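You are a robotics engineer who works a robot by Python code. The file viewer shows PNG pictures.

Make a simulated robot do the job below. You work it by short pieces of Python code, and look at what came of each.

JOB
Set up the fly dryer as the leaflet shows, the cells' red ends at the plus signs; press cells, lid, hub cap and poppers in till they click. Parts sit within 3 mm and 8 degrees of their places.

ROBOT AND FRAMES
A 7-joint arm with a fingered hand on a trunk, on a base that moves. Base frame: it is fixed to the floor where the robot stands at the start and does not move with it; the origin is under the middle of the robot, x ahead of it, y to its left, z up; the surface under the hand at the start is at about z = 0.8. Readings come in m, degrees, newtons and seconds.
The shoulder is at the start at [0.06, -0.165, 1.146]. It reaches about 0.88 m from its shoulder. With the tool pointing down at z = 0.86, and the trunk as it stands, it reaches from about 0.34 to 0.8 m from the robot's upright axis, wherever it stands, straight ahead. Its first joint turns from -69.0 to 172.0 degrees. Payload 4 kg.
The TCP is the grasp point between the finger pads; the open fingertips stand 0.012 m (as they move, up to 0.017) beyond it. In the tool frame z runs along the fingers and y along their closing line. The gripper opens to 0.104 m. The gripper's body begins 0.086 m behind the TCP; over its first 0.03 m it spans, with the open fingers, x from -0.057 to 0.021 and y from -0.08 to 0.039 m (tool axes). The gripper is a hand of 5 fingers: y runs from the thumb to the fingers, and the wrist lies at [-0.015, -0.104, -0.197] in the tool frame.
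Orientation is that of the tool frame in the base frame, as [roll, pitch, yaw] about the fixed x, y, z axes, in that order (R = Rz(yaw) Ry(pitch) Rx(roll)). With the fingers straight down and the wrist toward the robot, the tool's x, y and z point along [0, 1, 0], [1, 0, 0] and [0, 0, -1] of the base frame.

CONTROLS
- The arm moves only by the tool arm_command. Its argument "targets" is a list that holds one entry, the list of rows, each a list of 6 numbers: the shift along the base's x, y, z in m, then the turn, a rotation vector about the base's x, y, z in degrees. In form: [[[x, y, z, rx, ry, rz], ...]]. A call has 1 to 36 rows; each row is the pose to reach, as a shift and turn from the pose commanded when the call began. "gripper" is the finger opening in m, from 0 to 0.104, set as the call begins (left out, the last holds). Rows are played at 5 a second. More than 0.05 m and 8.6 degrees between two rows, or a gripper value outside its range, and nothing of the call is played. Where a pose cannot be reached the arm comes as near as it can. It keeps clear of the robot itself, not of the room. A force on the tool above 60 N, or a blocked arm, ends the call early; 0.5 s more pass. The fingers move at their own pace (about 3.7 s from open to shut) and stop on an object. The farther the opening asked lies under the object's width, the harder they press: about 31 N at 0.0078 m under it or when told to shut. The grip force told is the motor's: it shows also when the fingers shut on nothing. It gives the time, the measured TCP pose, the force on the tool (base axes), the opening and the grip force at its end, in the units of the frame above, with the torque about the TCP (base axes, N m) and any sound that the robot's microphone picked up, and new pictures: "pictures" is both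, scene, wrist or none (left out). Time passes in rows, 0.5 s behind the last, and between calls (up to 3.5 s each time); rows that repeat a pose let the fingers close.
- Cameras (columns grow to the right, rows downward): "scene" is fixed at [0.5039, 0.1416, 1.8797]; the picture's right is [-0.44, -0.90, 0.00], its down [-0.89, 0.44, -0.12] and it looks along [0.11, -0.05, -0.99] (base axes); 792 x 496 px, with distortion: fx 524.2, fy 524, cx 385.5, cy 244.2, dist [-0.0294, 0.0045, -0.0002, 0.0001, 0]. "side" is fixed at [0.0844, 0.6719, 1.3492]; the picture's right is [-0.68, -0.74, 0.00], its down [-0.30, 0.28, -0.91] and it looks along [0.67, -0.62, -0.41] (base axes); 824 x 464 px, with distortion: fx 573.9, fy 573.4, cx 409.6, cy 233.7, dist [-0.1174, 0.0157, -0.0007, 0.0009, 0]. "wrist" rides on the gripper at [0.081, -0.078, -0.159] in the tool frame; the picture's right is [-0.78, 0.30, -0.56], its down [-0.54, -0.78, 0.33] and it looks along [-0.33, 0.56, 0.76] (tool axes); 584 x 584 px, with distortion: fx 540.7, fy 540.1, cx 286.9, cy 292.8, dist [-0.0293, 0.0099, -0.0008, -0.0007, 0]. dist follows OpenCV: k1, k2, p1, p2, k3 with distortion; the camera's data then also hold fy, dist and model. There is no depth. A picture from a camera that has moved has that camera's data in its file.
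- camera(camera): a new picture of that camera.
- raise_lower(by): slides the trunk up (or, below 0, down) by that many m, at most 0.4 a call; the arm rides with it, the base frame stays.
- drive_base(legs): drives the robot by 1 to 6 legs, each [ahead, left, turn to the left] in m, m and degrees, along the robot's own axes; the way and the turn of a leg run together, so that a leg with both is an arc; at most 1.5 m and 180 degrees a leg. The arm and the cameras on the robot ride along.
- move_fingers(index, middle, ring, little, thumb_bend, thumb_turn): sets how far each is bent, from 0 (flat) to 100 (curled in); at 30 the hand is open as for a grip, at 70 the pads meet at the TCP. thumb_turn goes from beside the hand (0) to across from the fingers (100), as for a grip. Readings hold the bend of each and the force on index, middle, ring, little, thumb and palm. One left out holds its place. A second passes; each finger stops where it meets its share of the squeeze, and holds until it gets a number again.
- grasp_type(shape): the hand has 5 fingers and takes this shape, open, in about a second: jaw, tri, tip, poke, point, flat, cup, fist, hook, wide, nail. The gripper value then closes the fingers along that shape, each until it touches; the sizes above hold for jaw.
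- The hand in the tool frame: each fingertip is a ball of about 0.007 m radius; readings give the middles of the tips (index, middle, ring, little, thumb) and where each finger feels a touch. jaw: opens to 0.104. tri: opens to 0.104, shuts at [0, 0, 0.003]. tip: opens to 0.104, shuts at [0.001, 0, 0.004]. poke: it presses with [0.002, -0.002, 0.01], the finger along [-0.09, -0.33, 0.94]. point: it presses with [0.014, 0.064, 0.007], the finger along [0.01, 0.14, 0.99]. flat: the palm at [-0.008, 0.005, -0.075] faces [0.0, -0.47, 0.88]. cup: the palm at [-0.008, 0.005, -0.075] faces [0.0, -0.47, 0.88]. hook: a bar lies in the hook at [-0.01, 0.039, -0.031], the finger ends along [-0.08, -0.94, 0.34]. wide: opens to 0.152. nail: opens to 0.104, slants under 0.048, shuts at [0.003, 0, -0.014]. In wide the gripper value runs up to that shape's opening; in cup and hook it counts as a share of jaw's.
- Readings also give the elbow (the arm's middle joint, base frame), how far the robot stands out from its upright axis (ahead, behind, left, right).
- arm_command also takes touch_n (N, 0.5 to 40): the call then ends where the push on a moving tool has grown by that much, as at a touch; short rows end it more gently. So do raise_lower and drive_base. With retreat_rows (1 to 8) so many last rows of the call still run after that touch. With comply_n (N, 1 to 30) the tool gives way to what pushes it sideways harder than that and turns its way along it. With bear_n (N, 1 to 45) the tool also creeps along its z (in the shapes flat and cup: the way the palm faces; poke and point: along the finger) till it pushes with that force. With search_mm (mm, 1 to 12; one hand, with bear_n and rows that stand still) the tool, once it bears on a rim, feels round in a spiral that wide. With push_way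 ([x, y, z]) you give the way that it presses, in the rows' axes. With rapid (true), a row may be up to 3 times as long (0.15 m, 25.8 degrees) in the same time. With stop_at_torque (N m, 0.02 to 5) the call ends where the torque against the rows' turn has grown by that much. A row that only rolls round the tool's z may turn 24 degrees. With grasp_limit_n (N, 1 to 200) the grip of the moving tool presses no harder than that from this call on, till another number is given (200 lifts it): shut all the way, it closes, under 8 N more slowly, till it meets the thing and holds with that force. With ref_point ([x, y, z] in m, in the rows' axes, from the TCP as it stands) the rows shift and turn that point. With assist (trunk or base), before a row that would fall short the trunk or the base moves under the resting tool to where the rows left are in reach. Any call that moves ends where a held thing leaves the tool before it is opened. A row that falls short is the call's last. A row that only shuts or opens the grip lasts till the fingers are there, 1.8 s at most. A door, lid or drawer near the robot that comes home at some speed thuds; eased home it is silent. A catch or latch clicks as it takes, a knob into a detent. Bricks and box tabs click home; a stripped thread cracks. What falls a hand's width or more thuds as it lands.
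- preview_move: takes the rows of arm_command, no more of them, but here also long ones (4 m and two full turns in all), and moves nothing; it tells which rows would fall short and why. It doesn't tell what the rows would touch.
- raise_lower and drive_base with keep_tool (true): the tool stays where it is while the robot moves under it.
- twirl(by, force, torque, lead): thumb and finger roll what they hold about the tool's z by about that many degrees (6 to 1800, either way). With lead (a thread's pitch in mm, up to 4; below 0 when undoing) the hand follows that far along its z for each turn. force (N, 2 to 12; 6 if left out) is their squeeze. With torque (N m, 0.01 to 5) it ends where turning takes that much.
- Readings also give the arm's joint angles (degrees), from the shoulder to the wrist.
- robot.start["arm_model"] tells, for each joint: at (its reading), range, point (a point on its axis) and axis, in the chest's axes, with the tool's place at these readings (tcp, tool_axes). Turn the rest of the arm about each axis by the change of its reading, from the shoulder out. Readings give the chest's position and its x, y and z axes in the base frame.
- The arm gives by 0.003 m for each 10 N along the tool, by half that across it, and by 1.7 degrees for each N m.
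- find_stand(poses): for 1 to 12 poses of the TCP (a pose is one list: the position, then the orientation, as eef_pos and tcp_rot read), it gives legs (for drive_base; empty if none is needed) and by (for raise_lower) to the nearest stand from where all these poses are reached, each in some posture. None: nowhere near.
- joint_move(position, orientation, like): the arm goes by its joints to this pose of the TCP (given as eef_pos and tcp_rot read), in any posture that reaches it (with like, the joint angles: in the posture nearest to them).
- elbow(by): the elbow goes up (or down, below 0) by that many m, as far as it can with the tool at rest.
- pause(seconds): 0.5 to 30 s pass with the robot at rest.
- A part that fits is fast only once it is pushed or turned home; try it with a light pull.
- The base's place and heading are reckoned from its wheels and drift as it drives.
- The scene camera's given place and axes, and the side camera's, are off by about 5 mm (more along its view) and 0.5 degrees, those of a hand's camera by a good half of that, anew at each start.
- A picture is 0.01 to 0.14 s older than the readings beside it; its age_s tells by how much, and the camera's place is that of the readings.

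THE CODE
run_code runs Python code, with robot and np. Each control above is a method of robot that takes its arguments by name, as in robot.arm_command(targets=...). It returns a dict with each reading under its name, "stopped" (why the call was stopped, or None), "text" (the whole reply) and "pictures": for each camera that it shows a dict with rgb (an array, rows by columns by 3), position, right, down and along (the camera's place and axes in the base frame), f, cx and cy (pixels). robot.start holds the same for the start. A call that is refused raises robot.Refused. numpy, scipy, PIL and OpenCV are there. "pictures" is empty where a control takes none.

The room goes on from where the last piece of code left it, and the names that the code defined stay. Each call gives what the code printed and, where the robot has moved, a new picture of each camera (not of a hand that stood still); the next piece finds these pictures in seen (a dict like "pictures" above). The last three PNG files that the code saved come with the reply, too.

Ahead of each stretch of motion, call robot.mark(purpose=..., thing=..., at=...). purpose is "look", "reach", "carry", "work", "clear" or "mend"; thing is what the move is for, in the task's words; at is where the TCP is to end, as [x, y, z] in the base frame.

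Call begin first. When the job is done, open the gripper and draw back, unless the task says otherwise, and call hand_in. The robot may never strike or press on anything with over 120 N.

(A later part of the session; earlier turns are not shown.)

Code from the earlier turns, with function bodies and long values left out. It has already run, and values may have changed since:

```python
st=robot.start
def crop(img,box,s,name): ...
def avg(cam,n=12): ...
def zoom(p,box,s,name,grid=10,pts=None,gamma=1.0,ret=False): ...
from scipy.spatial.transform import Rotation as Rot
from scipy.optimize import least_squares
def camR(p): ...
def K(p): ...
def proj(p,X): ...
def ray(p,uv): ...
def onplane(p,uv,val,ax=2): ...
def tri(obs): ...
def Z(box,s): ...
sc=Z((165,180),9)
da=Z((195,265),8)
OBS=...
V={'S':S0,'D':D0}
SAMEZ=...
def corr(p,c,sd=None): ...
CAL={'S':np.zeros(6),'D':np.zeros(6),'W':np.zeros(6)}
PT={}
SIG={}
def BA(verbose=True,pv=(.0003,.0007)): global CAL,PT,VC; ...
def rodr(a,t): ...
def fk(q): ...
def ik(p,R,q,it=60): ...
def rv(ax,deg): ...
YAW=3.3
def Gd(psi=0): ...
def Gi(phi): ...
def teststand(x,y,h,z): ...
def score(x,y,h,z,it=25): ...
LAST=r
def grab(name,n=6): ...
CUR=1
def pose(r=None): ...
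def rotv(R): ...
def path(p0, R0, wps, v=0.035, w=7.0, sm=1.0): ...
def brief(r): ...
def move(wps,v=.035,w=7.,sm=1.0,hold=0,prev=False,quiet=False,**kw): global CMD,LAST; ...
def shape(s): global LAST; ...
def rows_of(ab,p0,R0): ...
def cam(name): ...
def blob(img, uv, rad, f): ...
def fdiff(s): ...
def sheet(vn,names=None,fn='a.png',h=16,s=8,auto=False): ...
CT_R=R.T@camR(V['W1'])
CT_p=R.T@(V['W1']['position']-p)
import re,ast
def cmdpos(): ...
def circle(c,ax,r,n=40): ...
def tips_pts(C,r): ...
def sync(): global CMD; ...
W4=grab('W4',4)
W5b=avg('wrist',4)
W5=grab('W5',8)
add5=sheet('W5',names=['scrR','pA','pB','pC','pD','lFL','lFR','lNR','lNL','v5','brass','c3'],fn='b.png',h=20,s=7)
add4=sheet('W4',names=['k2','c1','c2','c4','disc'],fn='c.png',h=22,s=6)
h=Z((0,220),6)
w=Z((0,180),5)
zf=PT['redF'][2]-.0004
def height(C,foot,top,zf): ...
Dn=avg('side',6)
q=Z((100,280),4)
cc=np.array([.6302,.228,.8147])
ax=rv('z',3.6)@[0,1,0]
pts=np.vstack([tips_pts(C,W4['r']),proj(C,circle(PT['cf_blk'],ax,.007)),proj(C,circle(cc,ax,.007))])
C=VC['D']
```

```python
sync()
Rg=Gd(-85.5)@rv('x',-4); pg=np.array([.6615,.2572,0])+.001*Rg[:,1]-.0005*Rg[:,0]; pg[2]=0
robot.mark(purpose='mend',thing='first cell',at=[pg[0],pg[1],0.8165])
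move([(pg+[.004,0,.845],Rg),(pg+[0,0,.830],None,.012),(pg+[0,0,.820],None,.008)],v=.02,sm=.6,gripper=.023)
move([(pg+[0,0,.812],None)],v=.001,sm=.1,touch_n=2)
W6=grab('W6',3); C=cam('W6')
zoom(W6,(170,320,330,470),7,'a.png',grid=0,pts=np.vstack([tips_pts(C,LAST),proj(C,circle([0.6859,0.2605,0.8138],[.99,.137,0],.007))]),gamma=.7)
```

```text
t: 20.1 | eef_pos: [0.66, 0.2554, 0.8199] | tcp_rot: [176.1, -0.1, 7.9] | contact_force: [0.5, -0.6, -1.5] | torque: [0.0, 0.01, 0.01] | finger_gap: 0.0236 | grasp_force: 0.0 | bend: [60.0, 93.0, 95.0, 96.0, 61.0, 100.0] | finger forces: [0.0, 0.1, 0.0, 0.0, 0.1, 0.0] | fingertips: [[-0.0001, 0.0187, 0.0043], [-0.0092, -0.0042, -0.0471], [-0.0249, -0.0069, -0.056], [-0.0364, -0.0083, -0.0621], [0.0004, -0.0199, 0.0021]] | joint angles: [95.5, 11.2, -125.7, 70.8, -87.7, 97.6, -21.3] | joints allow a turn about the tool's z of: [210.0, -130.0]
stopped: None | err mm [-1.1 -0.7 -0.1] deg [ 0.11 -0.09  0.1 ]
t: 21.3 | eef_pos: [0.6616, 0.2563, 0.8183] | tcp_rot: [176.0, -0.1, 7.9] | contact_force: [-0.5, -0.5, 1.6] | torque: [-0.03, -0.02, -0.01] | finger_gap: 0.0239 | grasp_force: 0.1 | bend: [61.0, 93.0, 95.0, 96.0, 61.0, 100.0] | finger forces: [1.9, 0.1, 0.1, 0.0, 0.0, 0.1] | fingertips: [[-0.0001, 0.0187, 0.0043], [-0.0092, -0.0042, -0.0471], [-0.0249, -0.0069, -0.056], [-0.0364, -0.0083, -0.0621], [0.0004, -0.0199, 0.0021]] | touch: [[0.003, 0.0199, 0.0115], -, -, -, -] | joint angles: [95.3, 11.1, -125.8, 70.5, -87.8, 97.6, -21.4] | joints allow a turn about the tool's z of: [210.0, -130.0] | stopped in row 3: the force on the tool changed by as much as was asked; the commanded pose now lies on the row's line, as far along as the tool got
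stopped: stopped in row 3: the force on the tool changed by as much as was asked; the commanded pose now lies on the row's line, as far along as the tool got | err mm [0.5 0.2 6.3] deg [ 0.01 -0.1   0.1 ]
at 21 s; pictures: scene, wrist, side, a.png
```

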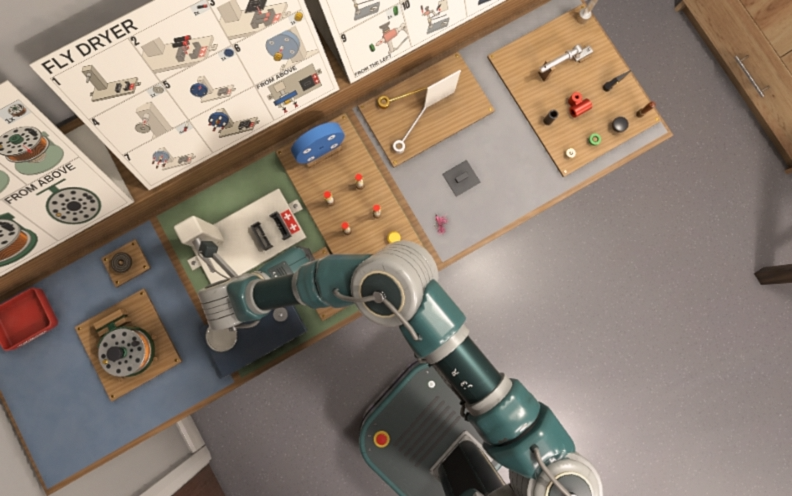

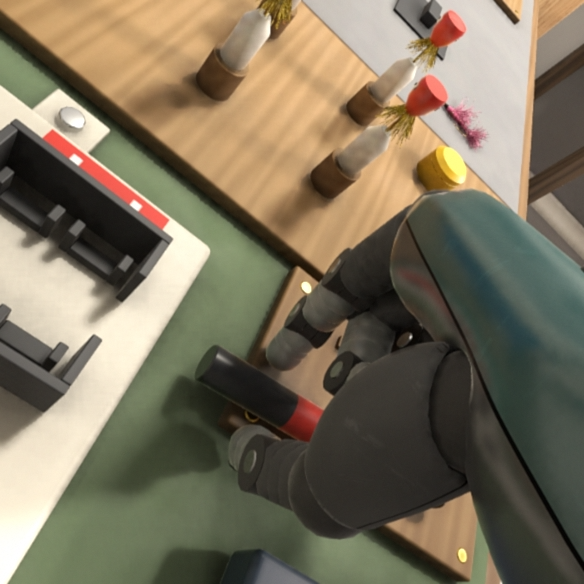

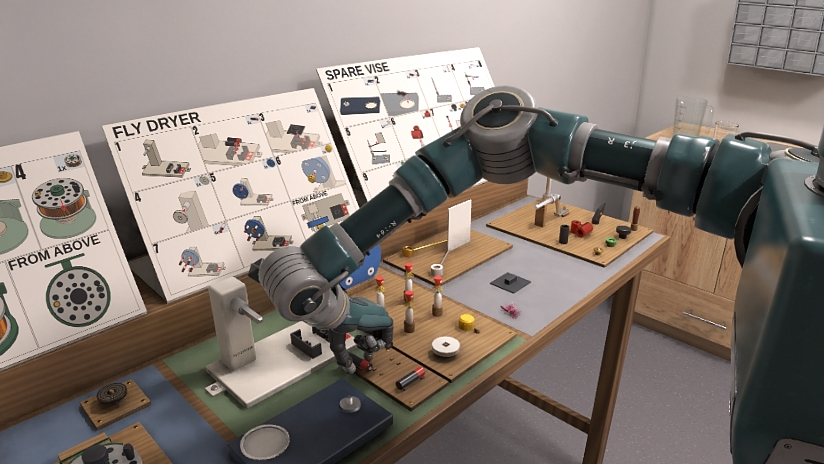

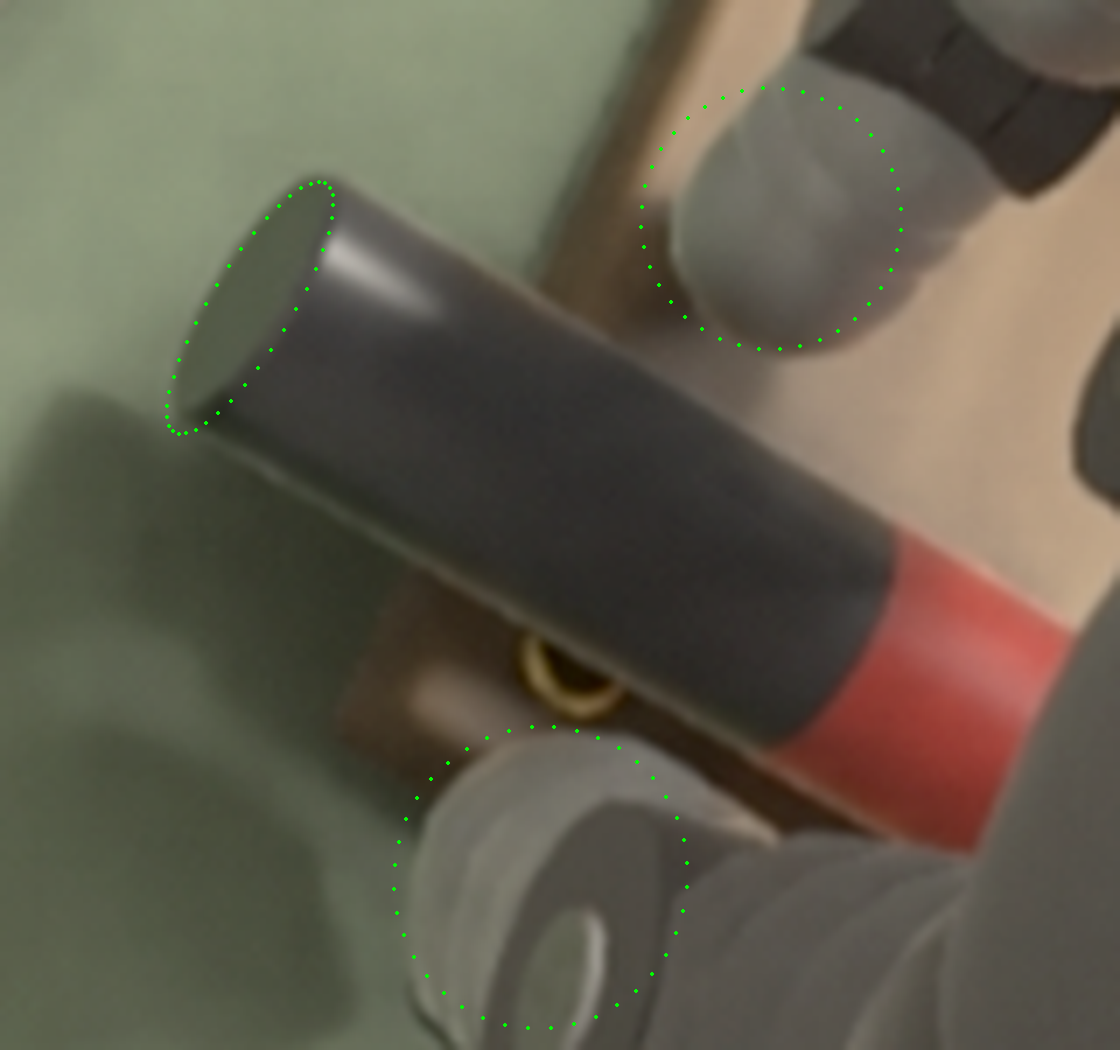

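```python
CMD=(None,Rg); p=sync(); print(p)
Rg2=Gd(-85.5)@rv('x',-7)
move([(p+[0,0,-.0007],Rg2)],w=1,sm=.1,hold=3,gripper=0.0,grasp_limit_n=8)
Wa=avg('wrist',3); zoom(Wa,(170,320,330,470),7,'a.png',grid=10,gamma=.7)
```

```text
[0.661  0.2558 0.8187]
t: 23.2 | eef_pos: [0.661, 0.2567, 0.8189] | tcp_rot: [173.0, 0.2, 7.9] | contact_force: [-0.9, 1.6, 4.4] | mean force: [-0.37, 1.6, 3.98] | torque: [0.05, 0.0, -0.01] | finger_gap: 0.0089 | grasp_force: 7.8 | bend: [67.0, 98.0, 100.0, 100.0, 67.0, 100.0] | finger forces: [7.8, 0.0, 0.1, 0.1, 12.3, 0.0] | fingertips: [[0.0017, 0.0106, 0.0035], [-0.009, -0.0046, -0.0546], [-0.0253, -0.0068, -0.062], [-0.0352, -0.0076, -0.0668], [-0.0004, -0.0134, 0.0022]] | touch: [[0.0014, 0.0061, 0.0034], -, -, -, [-0.0002, -0.0097, 0.0059]] | joint angles: [94.7, 9.0, -126.6, 68.3, -87.8, 99.8, -22.0] | joints allow a turn about the tool's z of: [200.0, -130.0]
stopped: None | err mm [-0.   0.9  0.9] deg [-0.03  0.2   0.1 ]
at 23 s; pictures: scene, wrist, side, a.png
```

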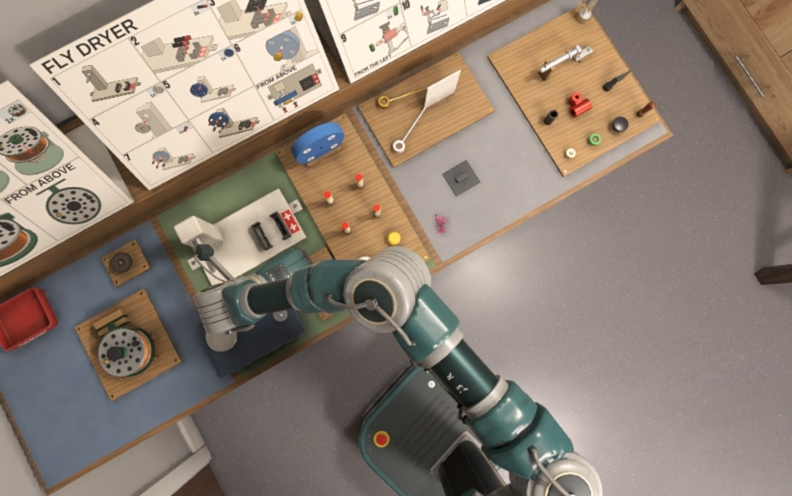

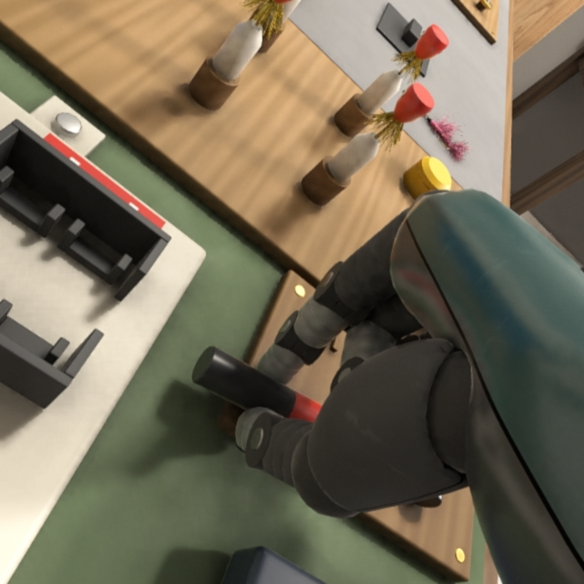

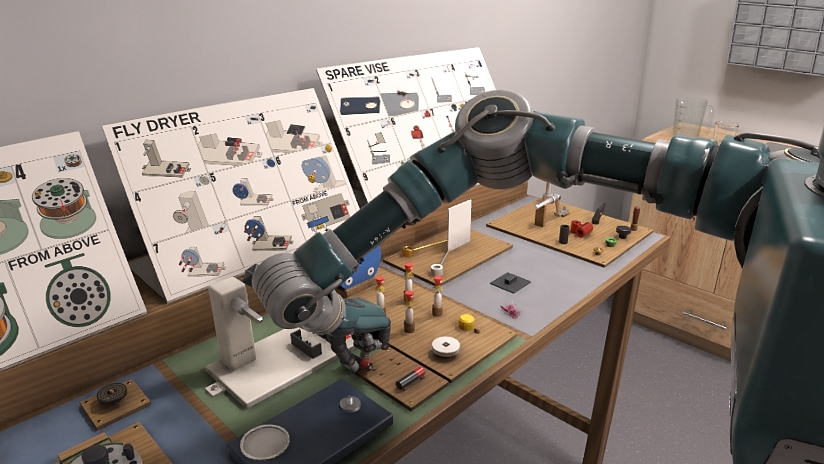

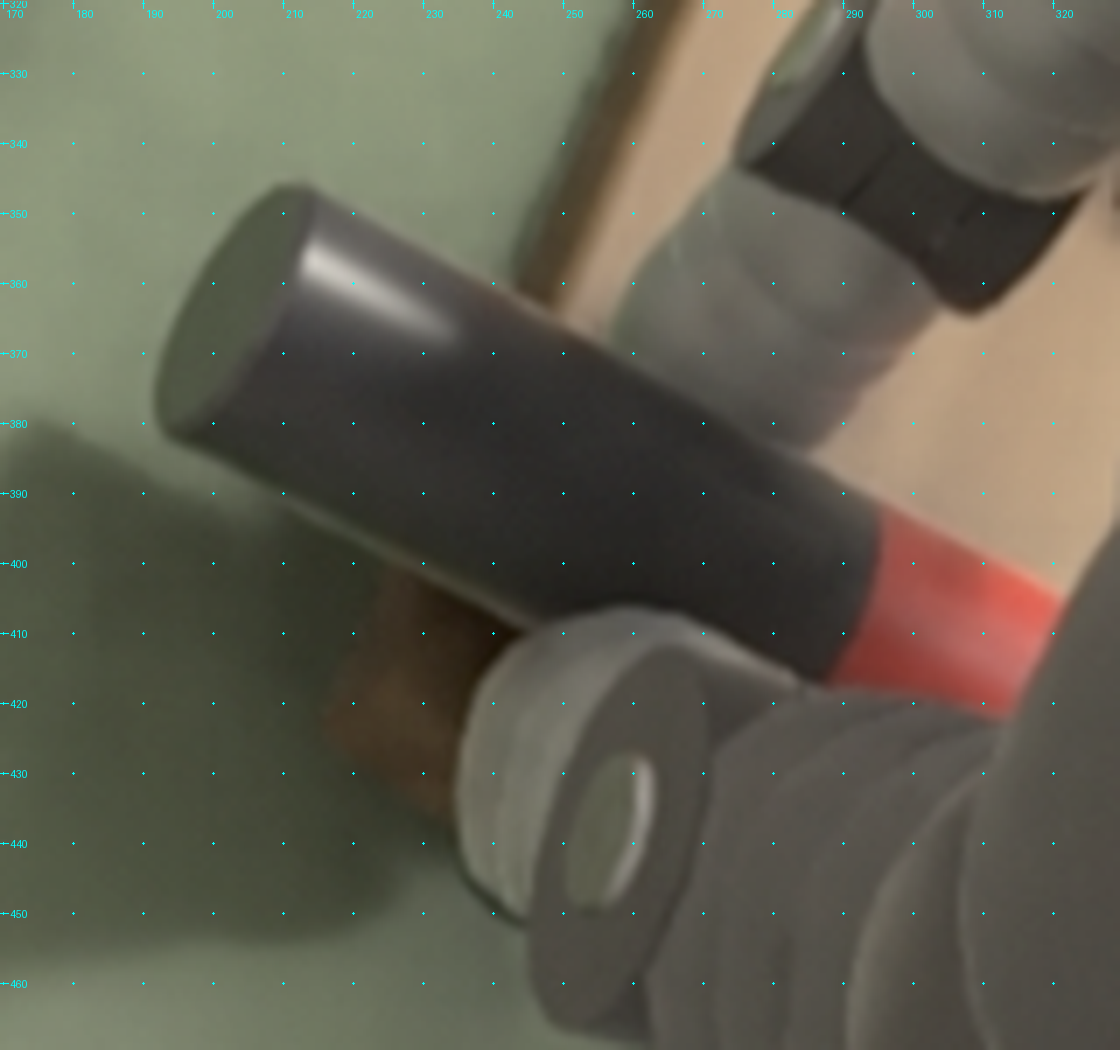

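```python
def touches(r=None):
    r=r or LAST
    l=[x for x in r['text'].split('\n') if x.startswith('touch:')]
    if not l: return [None]*5
    return [None if t is None else np.array(t) for t in ast.literal_eval(re.sub(r'(?<=[\[ ])-(?=[,\]])','None',l[0][7:]))]
hc=np.mean([PT[k] for k in ['hFR','hFRi','hNR','hNRi','hNLi','hNL','hFL','hFLi']],0); print(hc)
EX=rv('z',YAW)[:,0]; EY=rv('z',YAW)[:,1]; EZ=np.array([0,0,1.])
slotN=hc-.01275*EX; slotF=hc+.01275*EX; slotN[2]=slotF[2]=0
robot.mark(purpose='carry',thing='first cell',at=[slotN[0],slotN[1],0.828])
p=CMD[0].copy()
move([(p+[0,0,.018],Gd(-85.5)@rv('x',-4))],v=.008,sm=.5)
Wb=avg('wrist',3); zoom(Wb,(170,320,330,470),7,'a.png',grid=10,gamma=.7)
T=touches(); ft=np.array(LAST['fingertips'])
off=(T[0][2]+T[4][2]-ft[0,2]-ft[4,2])/2; print('touch beyond tip centres',off)
if off<.0009:
    move([((.675,.26,.852),Gd(-65)),(slotN+.001*EX+[0,0,.852],Gd(0))],sm=.7)
    W7=grab('W7',4); zoom(W7,(110,300,370,520),5,'b.png',grid=20,gamma=.6)
```

```text
[0.7478 0.2752 0.8325]
t: 24.3 | eef_pos: [0.6622, 0.2564, 0.8369] | tcp_rot: [176.2, 0.1, 8.0] | contact_force: [-0.1, -0.7, 0.7] | torque: [0.05, 0.02, 0.01] | finger_gap: 0.0088 | grasp_force: 8.1 | bend: [67.0, 100.0, 100.0, 100.0, 67.0, 100.0] | finger forces: [7.8, 0.0, 0.0, 0.1, 7.8, 0.1] | fingertips: [[0.0017, 0.0106, 0.0035], [-0.0093, -0.0023, -0.0582], [-0.0256, -0.0052, -0.0652], [-0.0363, -0.0048, -0.0699], [-0.0004, -0.0134, 0.0022]] | touch: [[0.0007, 0.0059, 0.0041], -, -, -, [0.0001, -0.0065, 0.0036]] | joint angles: [97.2, 11.9, -125.1, 72.0, -87.1, 98.9, -21.8] | joints allow a turn about the tool's z of: [210.0, -130.0]
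stopped: None | err mm [1.2 0.6 0.9] deg [0.18 0.13 0.2 ]
touch beyond tip centres 0.0010000000000000002
at 24 s; pictures: scene, wrist, side, a.png
```

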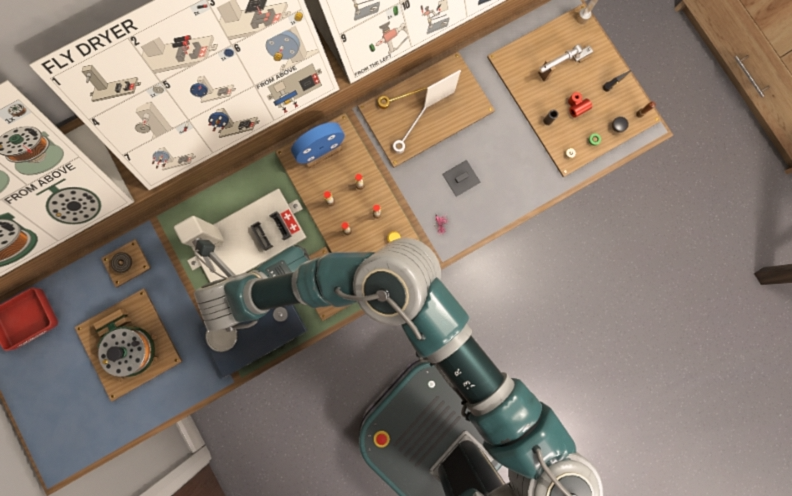

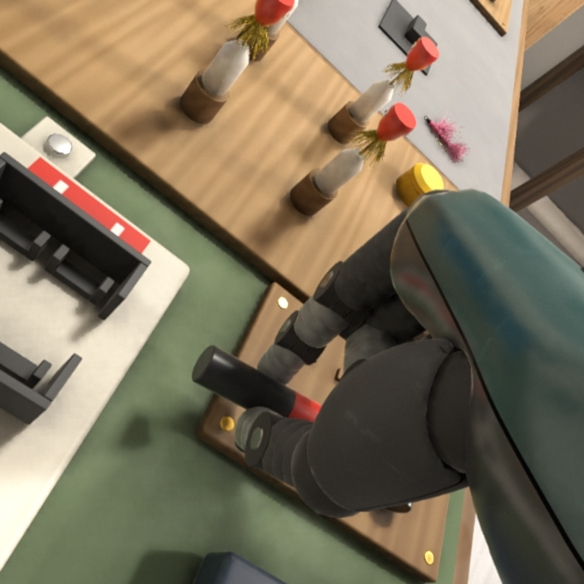

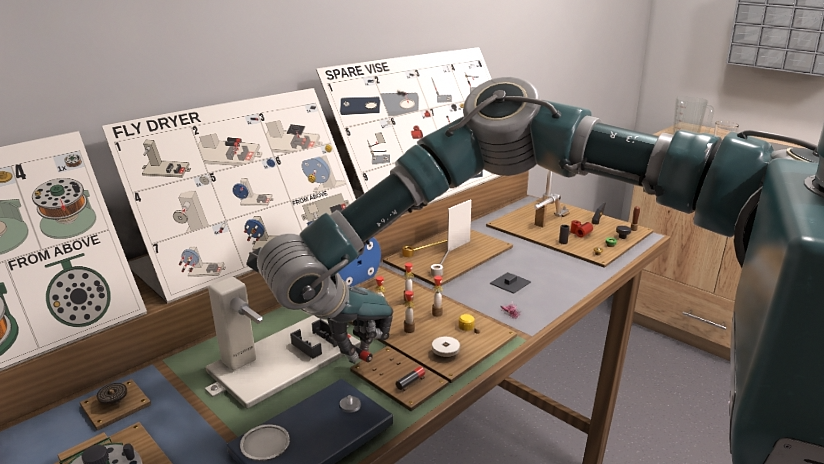

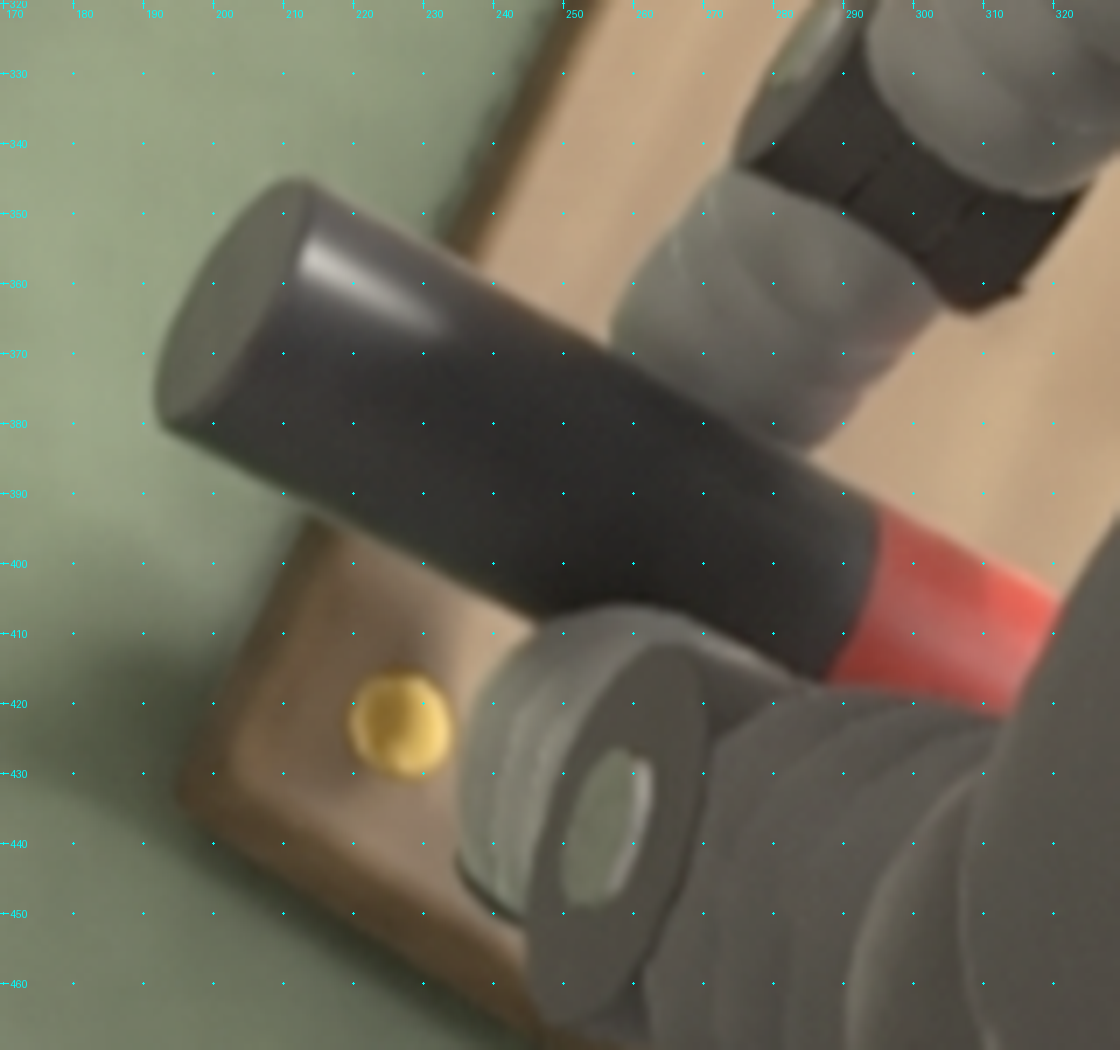

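```python
V['W0']['r']={k:v for k,v in st.items() if k!='pictures'}
W7=grab('W7',4)
def refresh_ct():
    global CT_p,CT_R
    ws=[k for k in V if k[0]=='W']
    for k in ws: V[k].setdefault('raw',(np.array(V[k]['position']),camR(V[k])))
    ps=np.array([pose(V[k]['r'])[1].T@(V[k]['raw'][0]-pose(V[k]['r'])[0]) for k in ws]); Rs=Rot.from_matrix([pose(V[k]['r'])[1].T@V[k]['raw'][1] for k in ws])
    CT_p=ps.mean(0); CT_R=Rs.mean().as_matrix(); print('CT',CT_p,ps.std(0))
def fuse(k):
    V[k].setdefault('raw',(np.array(V[k]['position']),camR(V[k])))
    p,R=pose(V[k]['r']); V[k]['position']=(V[k]['raw'][0]+p+R@CT_p)/2
    Rm=Rot.from_matrix([V[k]['raw'][1],R@CT_R]).mean().as_matrix(); V[k]['right'],V[k]['down'],V[k]['along']=Rm.T
refresh_ct()
for k in V:
    if k[0]=='W': fuse(k)
import inspect
ZPRI={'c1':(.8085,.0006)}
def BA(verbose=True,pv=(.0005,.001)):
    global CAL,PT,VC
    names=[k for k,o in OBS.items() if len(o)>=2 or any(k in g for g in SAMEZ)]
    wv=[k for k in V if k[0]=='W' and any(k in OBS[n] for n in names)]
    stands=sorted({V[k]['stand'] for k in wv}-{CUR})
    X0=[PT[k] if k in PT else (tri([(cam(c),uv) for c,uv in OBS[k].items()])[0] if len(OBS[k])>1 else onplane(V[list(OBS[k])[0]],list(OBS[k].values())[0],.81)) for k in names]
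    n0=18+3*len(stands); n1=n0+6*len(wv)
    x0=np.r_[CAL['S'],CAL['D'],CAL['W'],np.zeros(n1-18),np.ravel(X0)]
    idx={c:[i for i,k in enumerate(names) if c in OBS[k]] for c in ['S','D']+wv}
    uv={c:np.array([OBS[names[i]][c] for i in idx[c]]) for c in idx}
    sg={c:np.array([SIG.get(names[i],1.) for i in idx[c]])[:,None] for c in idx}
    gi=[[names.index(k) for k in g if k in names] for g in SAMEZ]
    def cams(x):
        C={'S':corr(V['S'],x[0:6]),'D':corr(V['D'],x[6:12])}
        for j,k in enumerate(wv):
            s=V[k]['stand']; sd=None if s==CUR else x[18+3*stands.index(s):21+3*stands.index(s)]
            C[k]=corr(V[k],x[12:18]+x[n0+6*j:n0+6*j+6],sd)
        return C
    def res(x):
        C=cams(x); X=x[n1:].reshape(-1,3); r=[]
        for c in idx: r.append(((proj(C[c],X[idx[c]])-uv[c])/sg[c]/(.25 if c in 'SD' else .4)).ravel())
        a=np.radians(.5)
        r+= [x[0:6]/[.004,.004,.007,a,a,a],x[6:12]/[.004,.004,.007,a,a,a],x[12:18]/[.0025,.0025,.004,a*.6,a*.6,a*.6]]
        r.append(x[18:n0]/np.tile([.01,.01,.015],len(stands)))
        r.append(x[n0:n1]/np.tile([pv[0]]*3+[pv[1]]*3,len(wv)))
        for g in gi:
            z=X[g,2]; r.append((z-z.mean())/.0002)
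        r.append(np.array([(X[names.index(k),2]-z)/s for k,(z,s) in ZPRI.items()]))
        return np.concatenate(r)
    s=least_squares(res,x0,x_scale=.001,loss='soft_l1',f_scale=2.,max_nfev=12); x=s.x
    CAL={'S':x[0:6],'D':x[6:12],'W':x[12:18]}; VC=cams(x)
    cov=np.linalg.inv(s.jac.T@s.jac); sd=np.sqrt(np.diag(cov))
    for i,k in enumerate(names): PT[k]=x[n1+3*i:n1+3*i+3]
    print('cost %.1f'%s.cost,'n',len(s.fun)-len(x),'W',CAL['W'][:3]*1e3,np.degrees(CAL['W'][3:]))
    print({k:np.round(x[n0+6*j:n0+6*j+3]*1e3,1).tolist() for j,k in enumerate(wv)})
    if verbose:
        for i,k in enumerate(names):
            if verbose is True or k in verbose: print(k,PT[k],np.round(sd[n1+3*i:n1+3*i+3]*1e3,1),{c:np.round(proj(VC[c],PT[k])[0]-u,1).tolist() for c,u in OBS[k].items()})
BA(verbose=['c1','hNR','cn_red','cn_blk'])
def toolcam():
    q={k:v for k,v in V['W0'].items() if k in('f','fy','cx','cy','dist')}; q['position']=CT_p; q['right'],q['down'],q['along']=CT_R.T
    return corr(q,CAL['W'])
def tcp_of(name):
    C=cam(name); TC=toolcam(); R=camR(C)@camR(TC).T; return C['position']-R@TC['position'],R
def grab(name,n=6):
    p=avg('wrist',n); p['stand']=1; p['r']={k:v for k,v in LAST.items() if k!='pictures'}; V[name]=p; VC.pop(name,None); fuse(name); return p
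TC=toolcam(); z7=Z((170,320),7)
def ttips(r=None):
    TC=toolcam(); return np.vstack([proj(TC,circle(f,f-TC['position'],.007)) for f in np.array((r or LAST)['fingertips'])])
for zc in (.003,.004,.005):
    e=onplane(TC,z7(235,302),zc); m=onplane(TC,z7(812,628),zc); print(zc,e,m,np.degrees(np.arctan2(e[1]-m[1],e[0]-m[0])))
e=onplane(TC,z7(235,302),.004); d=e-[.0005,-.0005,.004]; d/=np.linalg.norm(d); print(d)
zoom(W7,(170,320,330,470),7,'a.png',grid=0,gamma=.7,pts=np.vstack([ttips(),proj(TC,circle(e,d,.007)),proj(TC,circle(e-.0355*d,d,.007))]))
Dn=avg('side',6); p,R=tcp_of('W7'); C=VC['D']
zoom(Dn,(325,320,395,380),13,'c.png',grid=0,pts=np.vstack([proj(C,p+circle(e-.048*d,d,.007)@R.T),proj(C,p+circle(e,d,.007)@R.T)]),gamma=.7)
```

```text
CT [ 0.0804 -0.0787 -0.1604] [0.0008 0.0012 0.0009]
cost 50.7 n 214 W [ 2.3332 -1.2009  3.045 ] [-0.2238 -0.2732 -0.0431]
{'W0': [0.0, -0.0, -0.0], 'W1': [0.1, -0.0, 0.2], 'W2': [-0.4, 0.1, -0.3], 'W3': [-0.3, 0.1, -0.3], 'W4': [0.2, -0.1, 0.5], 'W5': [0.4, -0.1, 0.1]}
c1 [0.6648 0.1974 0.8085] [0.3 0.3 0.6] {'S': [0.2, 0.1], 'D': [-0.1, -0.2], 'W2': [0.0, 0.2], 'W3': [0.3, 0.3], 'W4': [-0.3, -0.1]}
cn_red [0.5822 0.2016 0.8171] [0.6 0.5 1.2] {'W3': [0.1, -0.4], 'W2': [-0.4, -0.2]}
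cn_blk [0.5793 0.249  0.8157] [0.6 0.6 0.9] {'W3': [-0.2, -0.4], 'D': [-0.5, 0.0]}
hNR [0.7219 0.2431 0.8337] [0.4 0.5 0.7] {'D': [0.6, -0.1], 'W5': [-0.3, 0.1]}
0.003 [ 0.0268 -0.0018  0.003 ] [-0.0087 -0.0011  0.003 ] -1.1244689222075734
0.004 [ 0.0265 -0.0013  0.004 ] [-0.0092 -0.0006  0.004 ] -1.1244689222075634
0.005 [ 0.0262 -0.0009  0.005 ] [-0.0098 -0.0002  0.005 ] -1.1244689222075537
[ 0.9995 -0.0315  0.    ]
at 24 s; pictures: a.png, c.png
```

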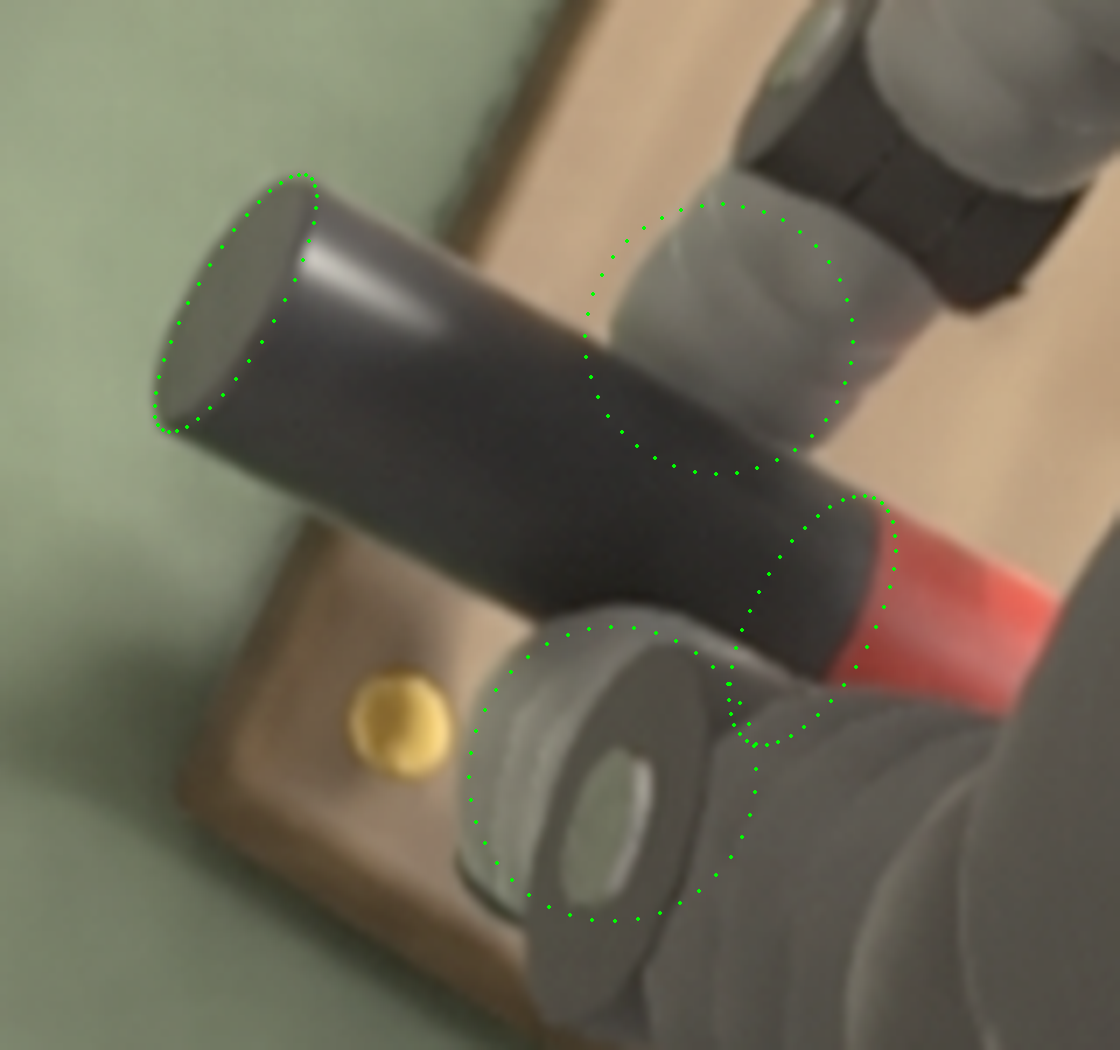

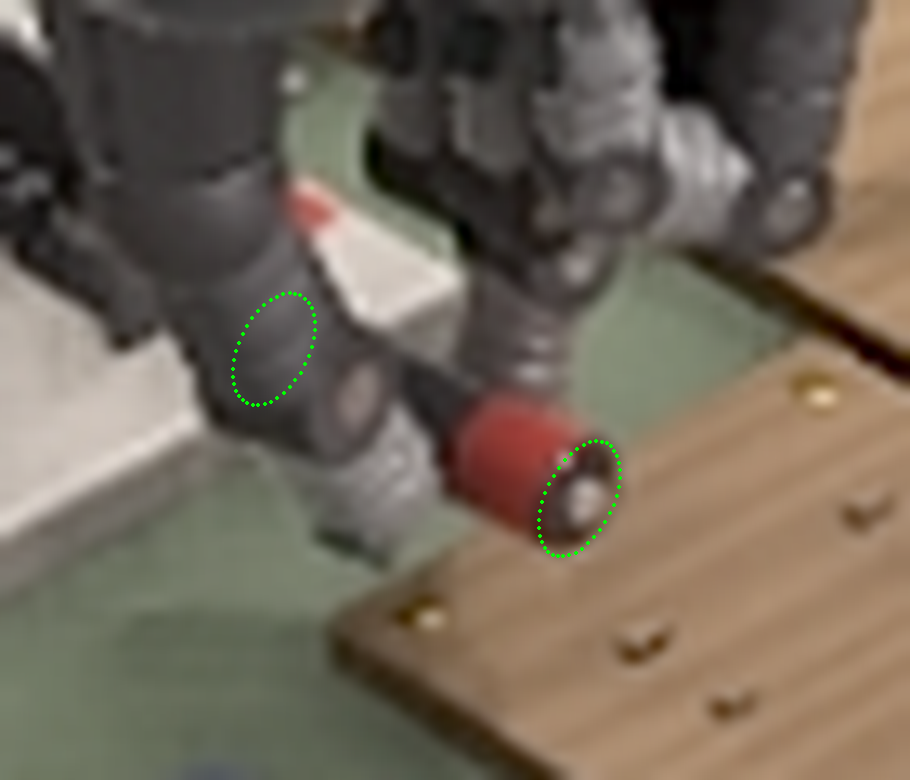

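```python
HK=['hFR','hFRi','hNR','hNRi','hNLi','hNL','hFL','hFLi']
def slots():
    global hc,slotN,slotF
    hc=np.mean([PT[k] for k in HK],0); slotN=hc-.01275*EX; slotF=hc+.01275*EX; slotN[2]=slotF[2]=0; print('holder',hc)
slots(); sync()
Rp=Gd(-1.3); pN=slotN-Rp@[.002,-.0008,0]
move([((.672,.26,.852),Gd(-70)),(pN+[0,0,.853],Rp)],sm=.7)
W8=grab('W8',4); C=cam('W8')
zoom(W8,(110,280,400,540),5,'b.png',grid=20,gamma=.55,pts=np.vstack([proj(C,[PT[k] for k in HK]),proj(TC,circle(e,d,.007))]))
```

```text
holder [0.7483 0.2747 0.8337]
t: 27.5 | eef_pos: [0.7352, 0.2739, 0.8529] | tcp_rot: [-179.8, 0.1, 91.9] | contact_force: [0.1, 0.2, -0.6] | torque: [0.04, 0.03, -0.01] | finger_gap: 0.0079 | grasp_force: 7.7 | bend: [65.0, 100.0, 100.0, 100.0, 67.0, 100.0] | finger forces: [7.6, 0.0, 0.0, 0.1, 7.6, 0.0] | fingertips: [[0.0017, 0.0116, 0.0042], [-0.0093, -0.0023, -0.0582], [-0.0249, -0.0039, -0.0651], [-0.0363, -0.0048, -0.0699], [-0.0005, -0.0116, 0.0024]] | touch: [[0.0006, 0.0073, 0.0043], -, -, -, [0.0004, -0.0069, 0.003]] | joint angles: [101.8, 31.6, -123.9, 90.2, -121.4, 57.6, -86.8] | joints allow a turn about the tool's z of: [110.0, -40.0]
stopped: None | err mm [-1.2  1.9 -0.1] deg [-0.11  0.2  -0.1 ]
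at 27 s; pictures: scene, wrist, side, b.png
```

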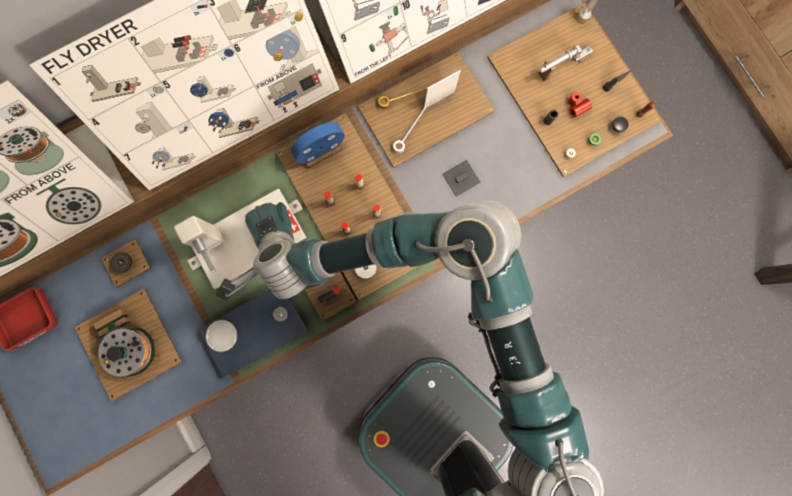

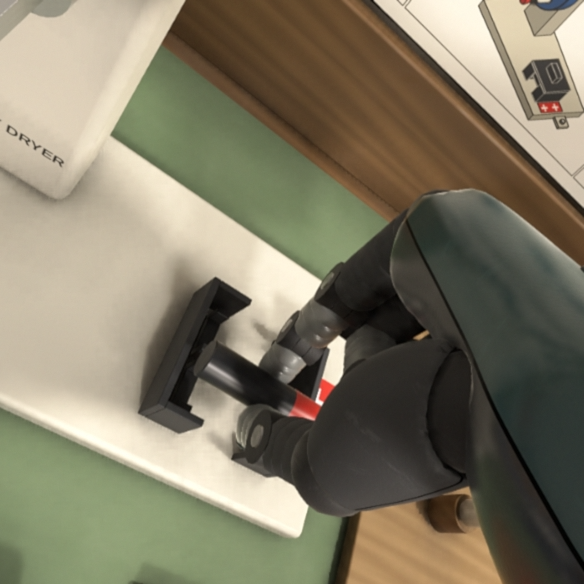

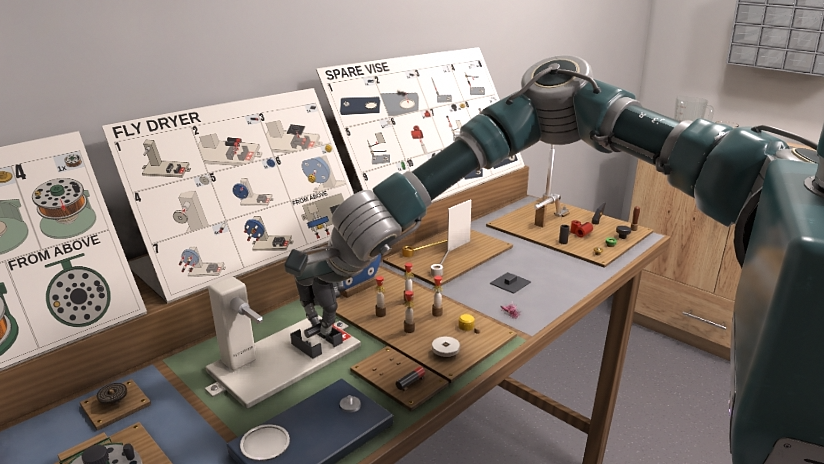

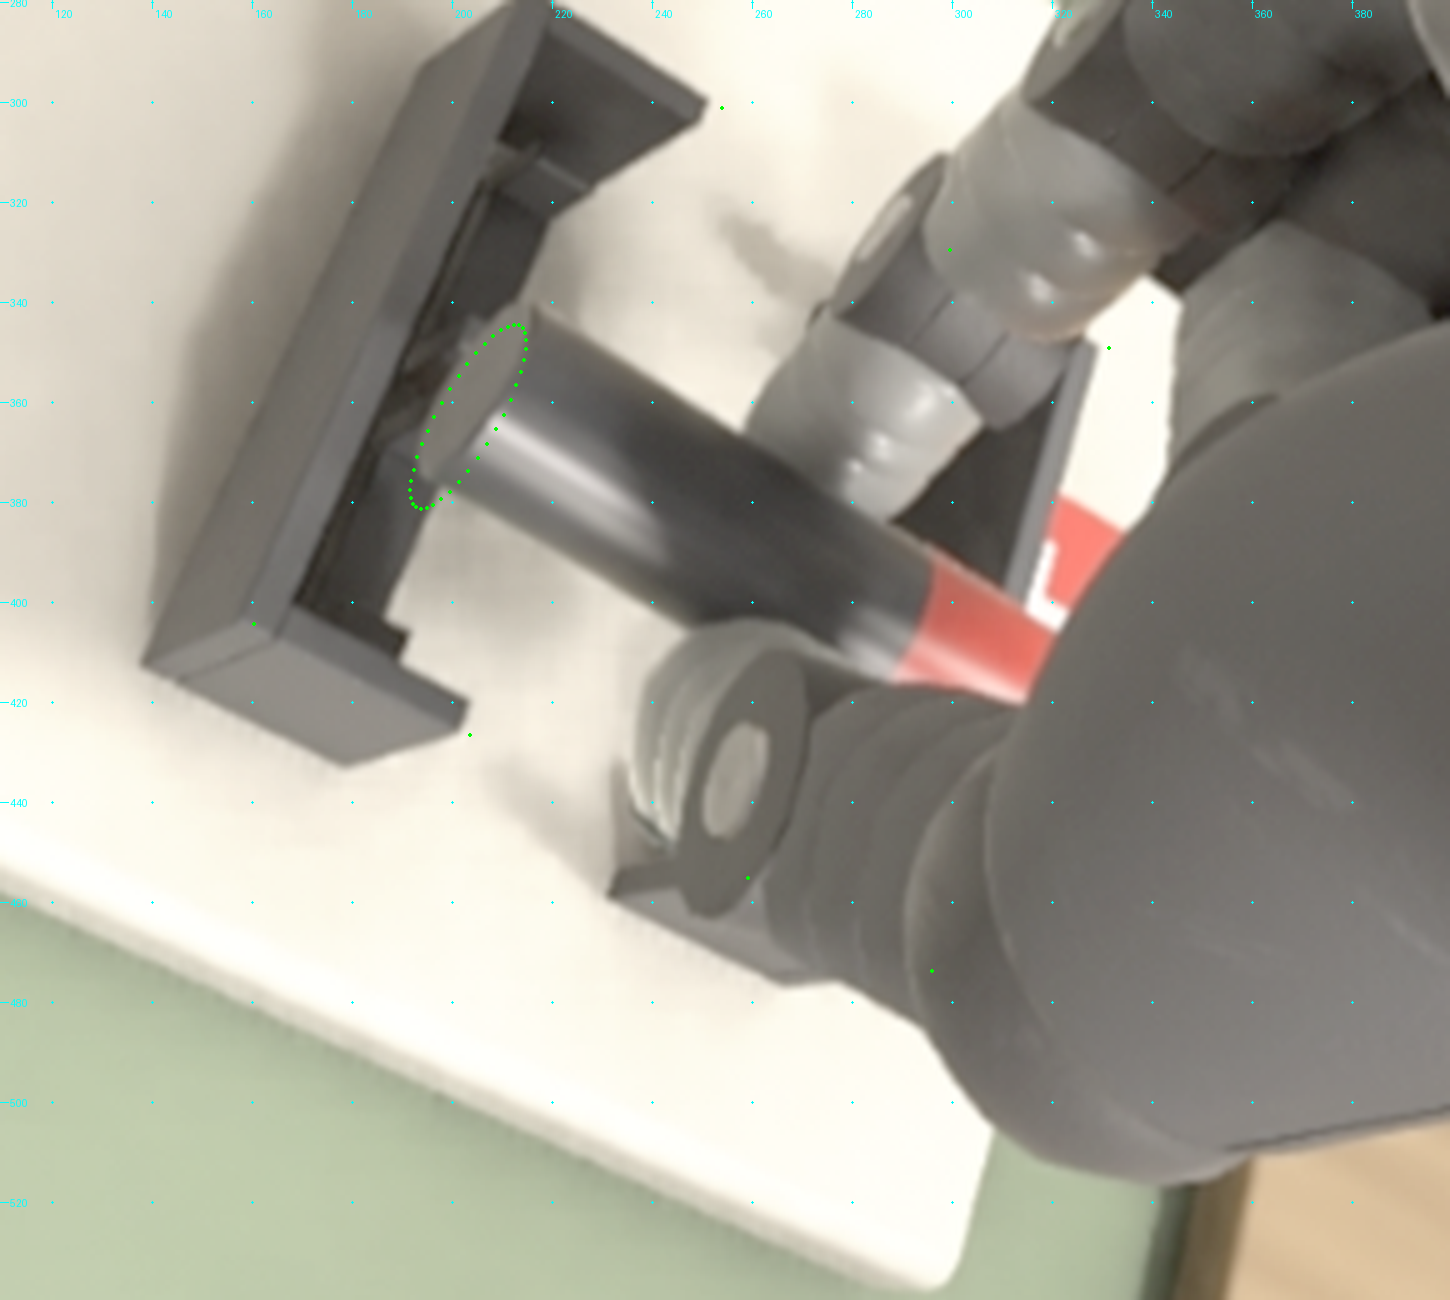

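```python
z5=Z((110,280),5)
def locate(pts,R=None,pz=None):
    # TCP position from known world points seen at pixels; orientation and (weakly) height from the readings
    TC=toolcam(); p0,R0=pose(); R=R0 if R is None else R; X=np.array([x for x,u in pts]); U=np.array([u for x,u in pts])
    f=lambda p:np.r_[(proj(TC,(X-p)@R)-U).ravel()/.5,(p-p0)/.001]
    s=least_squares(f,p0,x_scale=.001); print('locate',s.x,'minus reading',np.round((s.x-p0)*1e3,1),'res',np.round(s.fun[:-3]*.5,1)); return s.x
pt=locate([(PT['hFLi'],z5(709,101)),(PT['hNLi'],z5(457,731)),(PT['hNL'],z5(240,619)),(PT['hFR'],z5(1098,345))],Rp)
e=onplane(TC,z5(478,394),.004); m=onplane(TC,z5(885,640),.004); d=(e-m)/np.linalg.norm(e-m); yaw=np.degrees(np.arctan2(d[1],d[0])); cc=e-.0247*d; print(e,m,yaw,cc)
Rp2=Gd(yaw); tgt=slotN-Rp2@cc; dlt=tgt-pt; dlt[2]=0; print('delta',dlt,'cmd',CMD[0])
if np.linalg.norm(dlt)<.004 and abs(yaw)<4:
    p=CMD[0]+dlt; p[2]=0
    move([(p+[0,0,.846],Rp2),(p+[0,0,.834],None,.004),(p+[0,0,.824],None,.0015)],v=.005,sm=.3,touch_n=3)
    W9=grab('W9',4); C=cam('W9'); zoom(W9,(110,260,400,520),5,'b.png',grid=20,gamma=.55)
```

```text
locate [0.7356 0.2731 0.8529] minus reading [ 0.4 -0.8  0. ] res [ 0.2  0.5 -0.2 -0.3 -0.1 -0.1  0.2 -0.1]
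[0.0265 0.0004 0.004 ] [-0.0094  0.0002  0.004 ] 0.4451085875602561 [0.0018 0.0002 0.004 ]
delta [-0.0002 -0.0009  0.    ] cmd [0.7364 0.272  0.853 ]
t: 29.8 | eef_pos: [0.7379, 0.2711, 0.8328] | tcp_rot: [179.9, 0.2, 93.8] | contact_force: [-0.5, -0.6, 0.3] | torque: [-0.03, 0.01, -0.05] | finger_gap: 0.008 | grasp_force: 7.7 | bend: [65.0, 100.0, 100.0, 100.0, 67.0, 100.0] | finger forces: [7.6, 0.0, 0.0, 0.1, 8.0, 0.0] | fingertips: [[0.0017, 0.0116, 0.0042], [-0.0093, -0.0023, -0.0582], [-0.0249, -0.0039, -0.0651], [-0.0363, -0.0048, -0.0699], [-0.0005, -0.0116, 0.0024]] | touch: [[0.0011, 0.0072, 0.0043], -, -, -, [-0.0002, -0.0071, 0.0031]] | joint angles: [99.5, 31.7, -124.6, 89.6, -124.3, 55.3, -86.5] | joints allow a turn about the tool's z of: [110.0, -40.0] | stopped in row 9: the force on the tool changed by as much as was asked; the commanded pose now lies on the row's line, as far along as the tool got
stopped: stopped in row 9: the force on the tool changed by as much as was asked; the commanded pose now lies on the row's line, as far along as the tool got | err mm [1.7 0.1 8.8] deg [-0.19 -0.11  0.06]
at 30 s; pictures: scene, wrist, side, b.png
```

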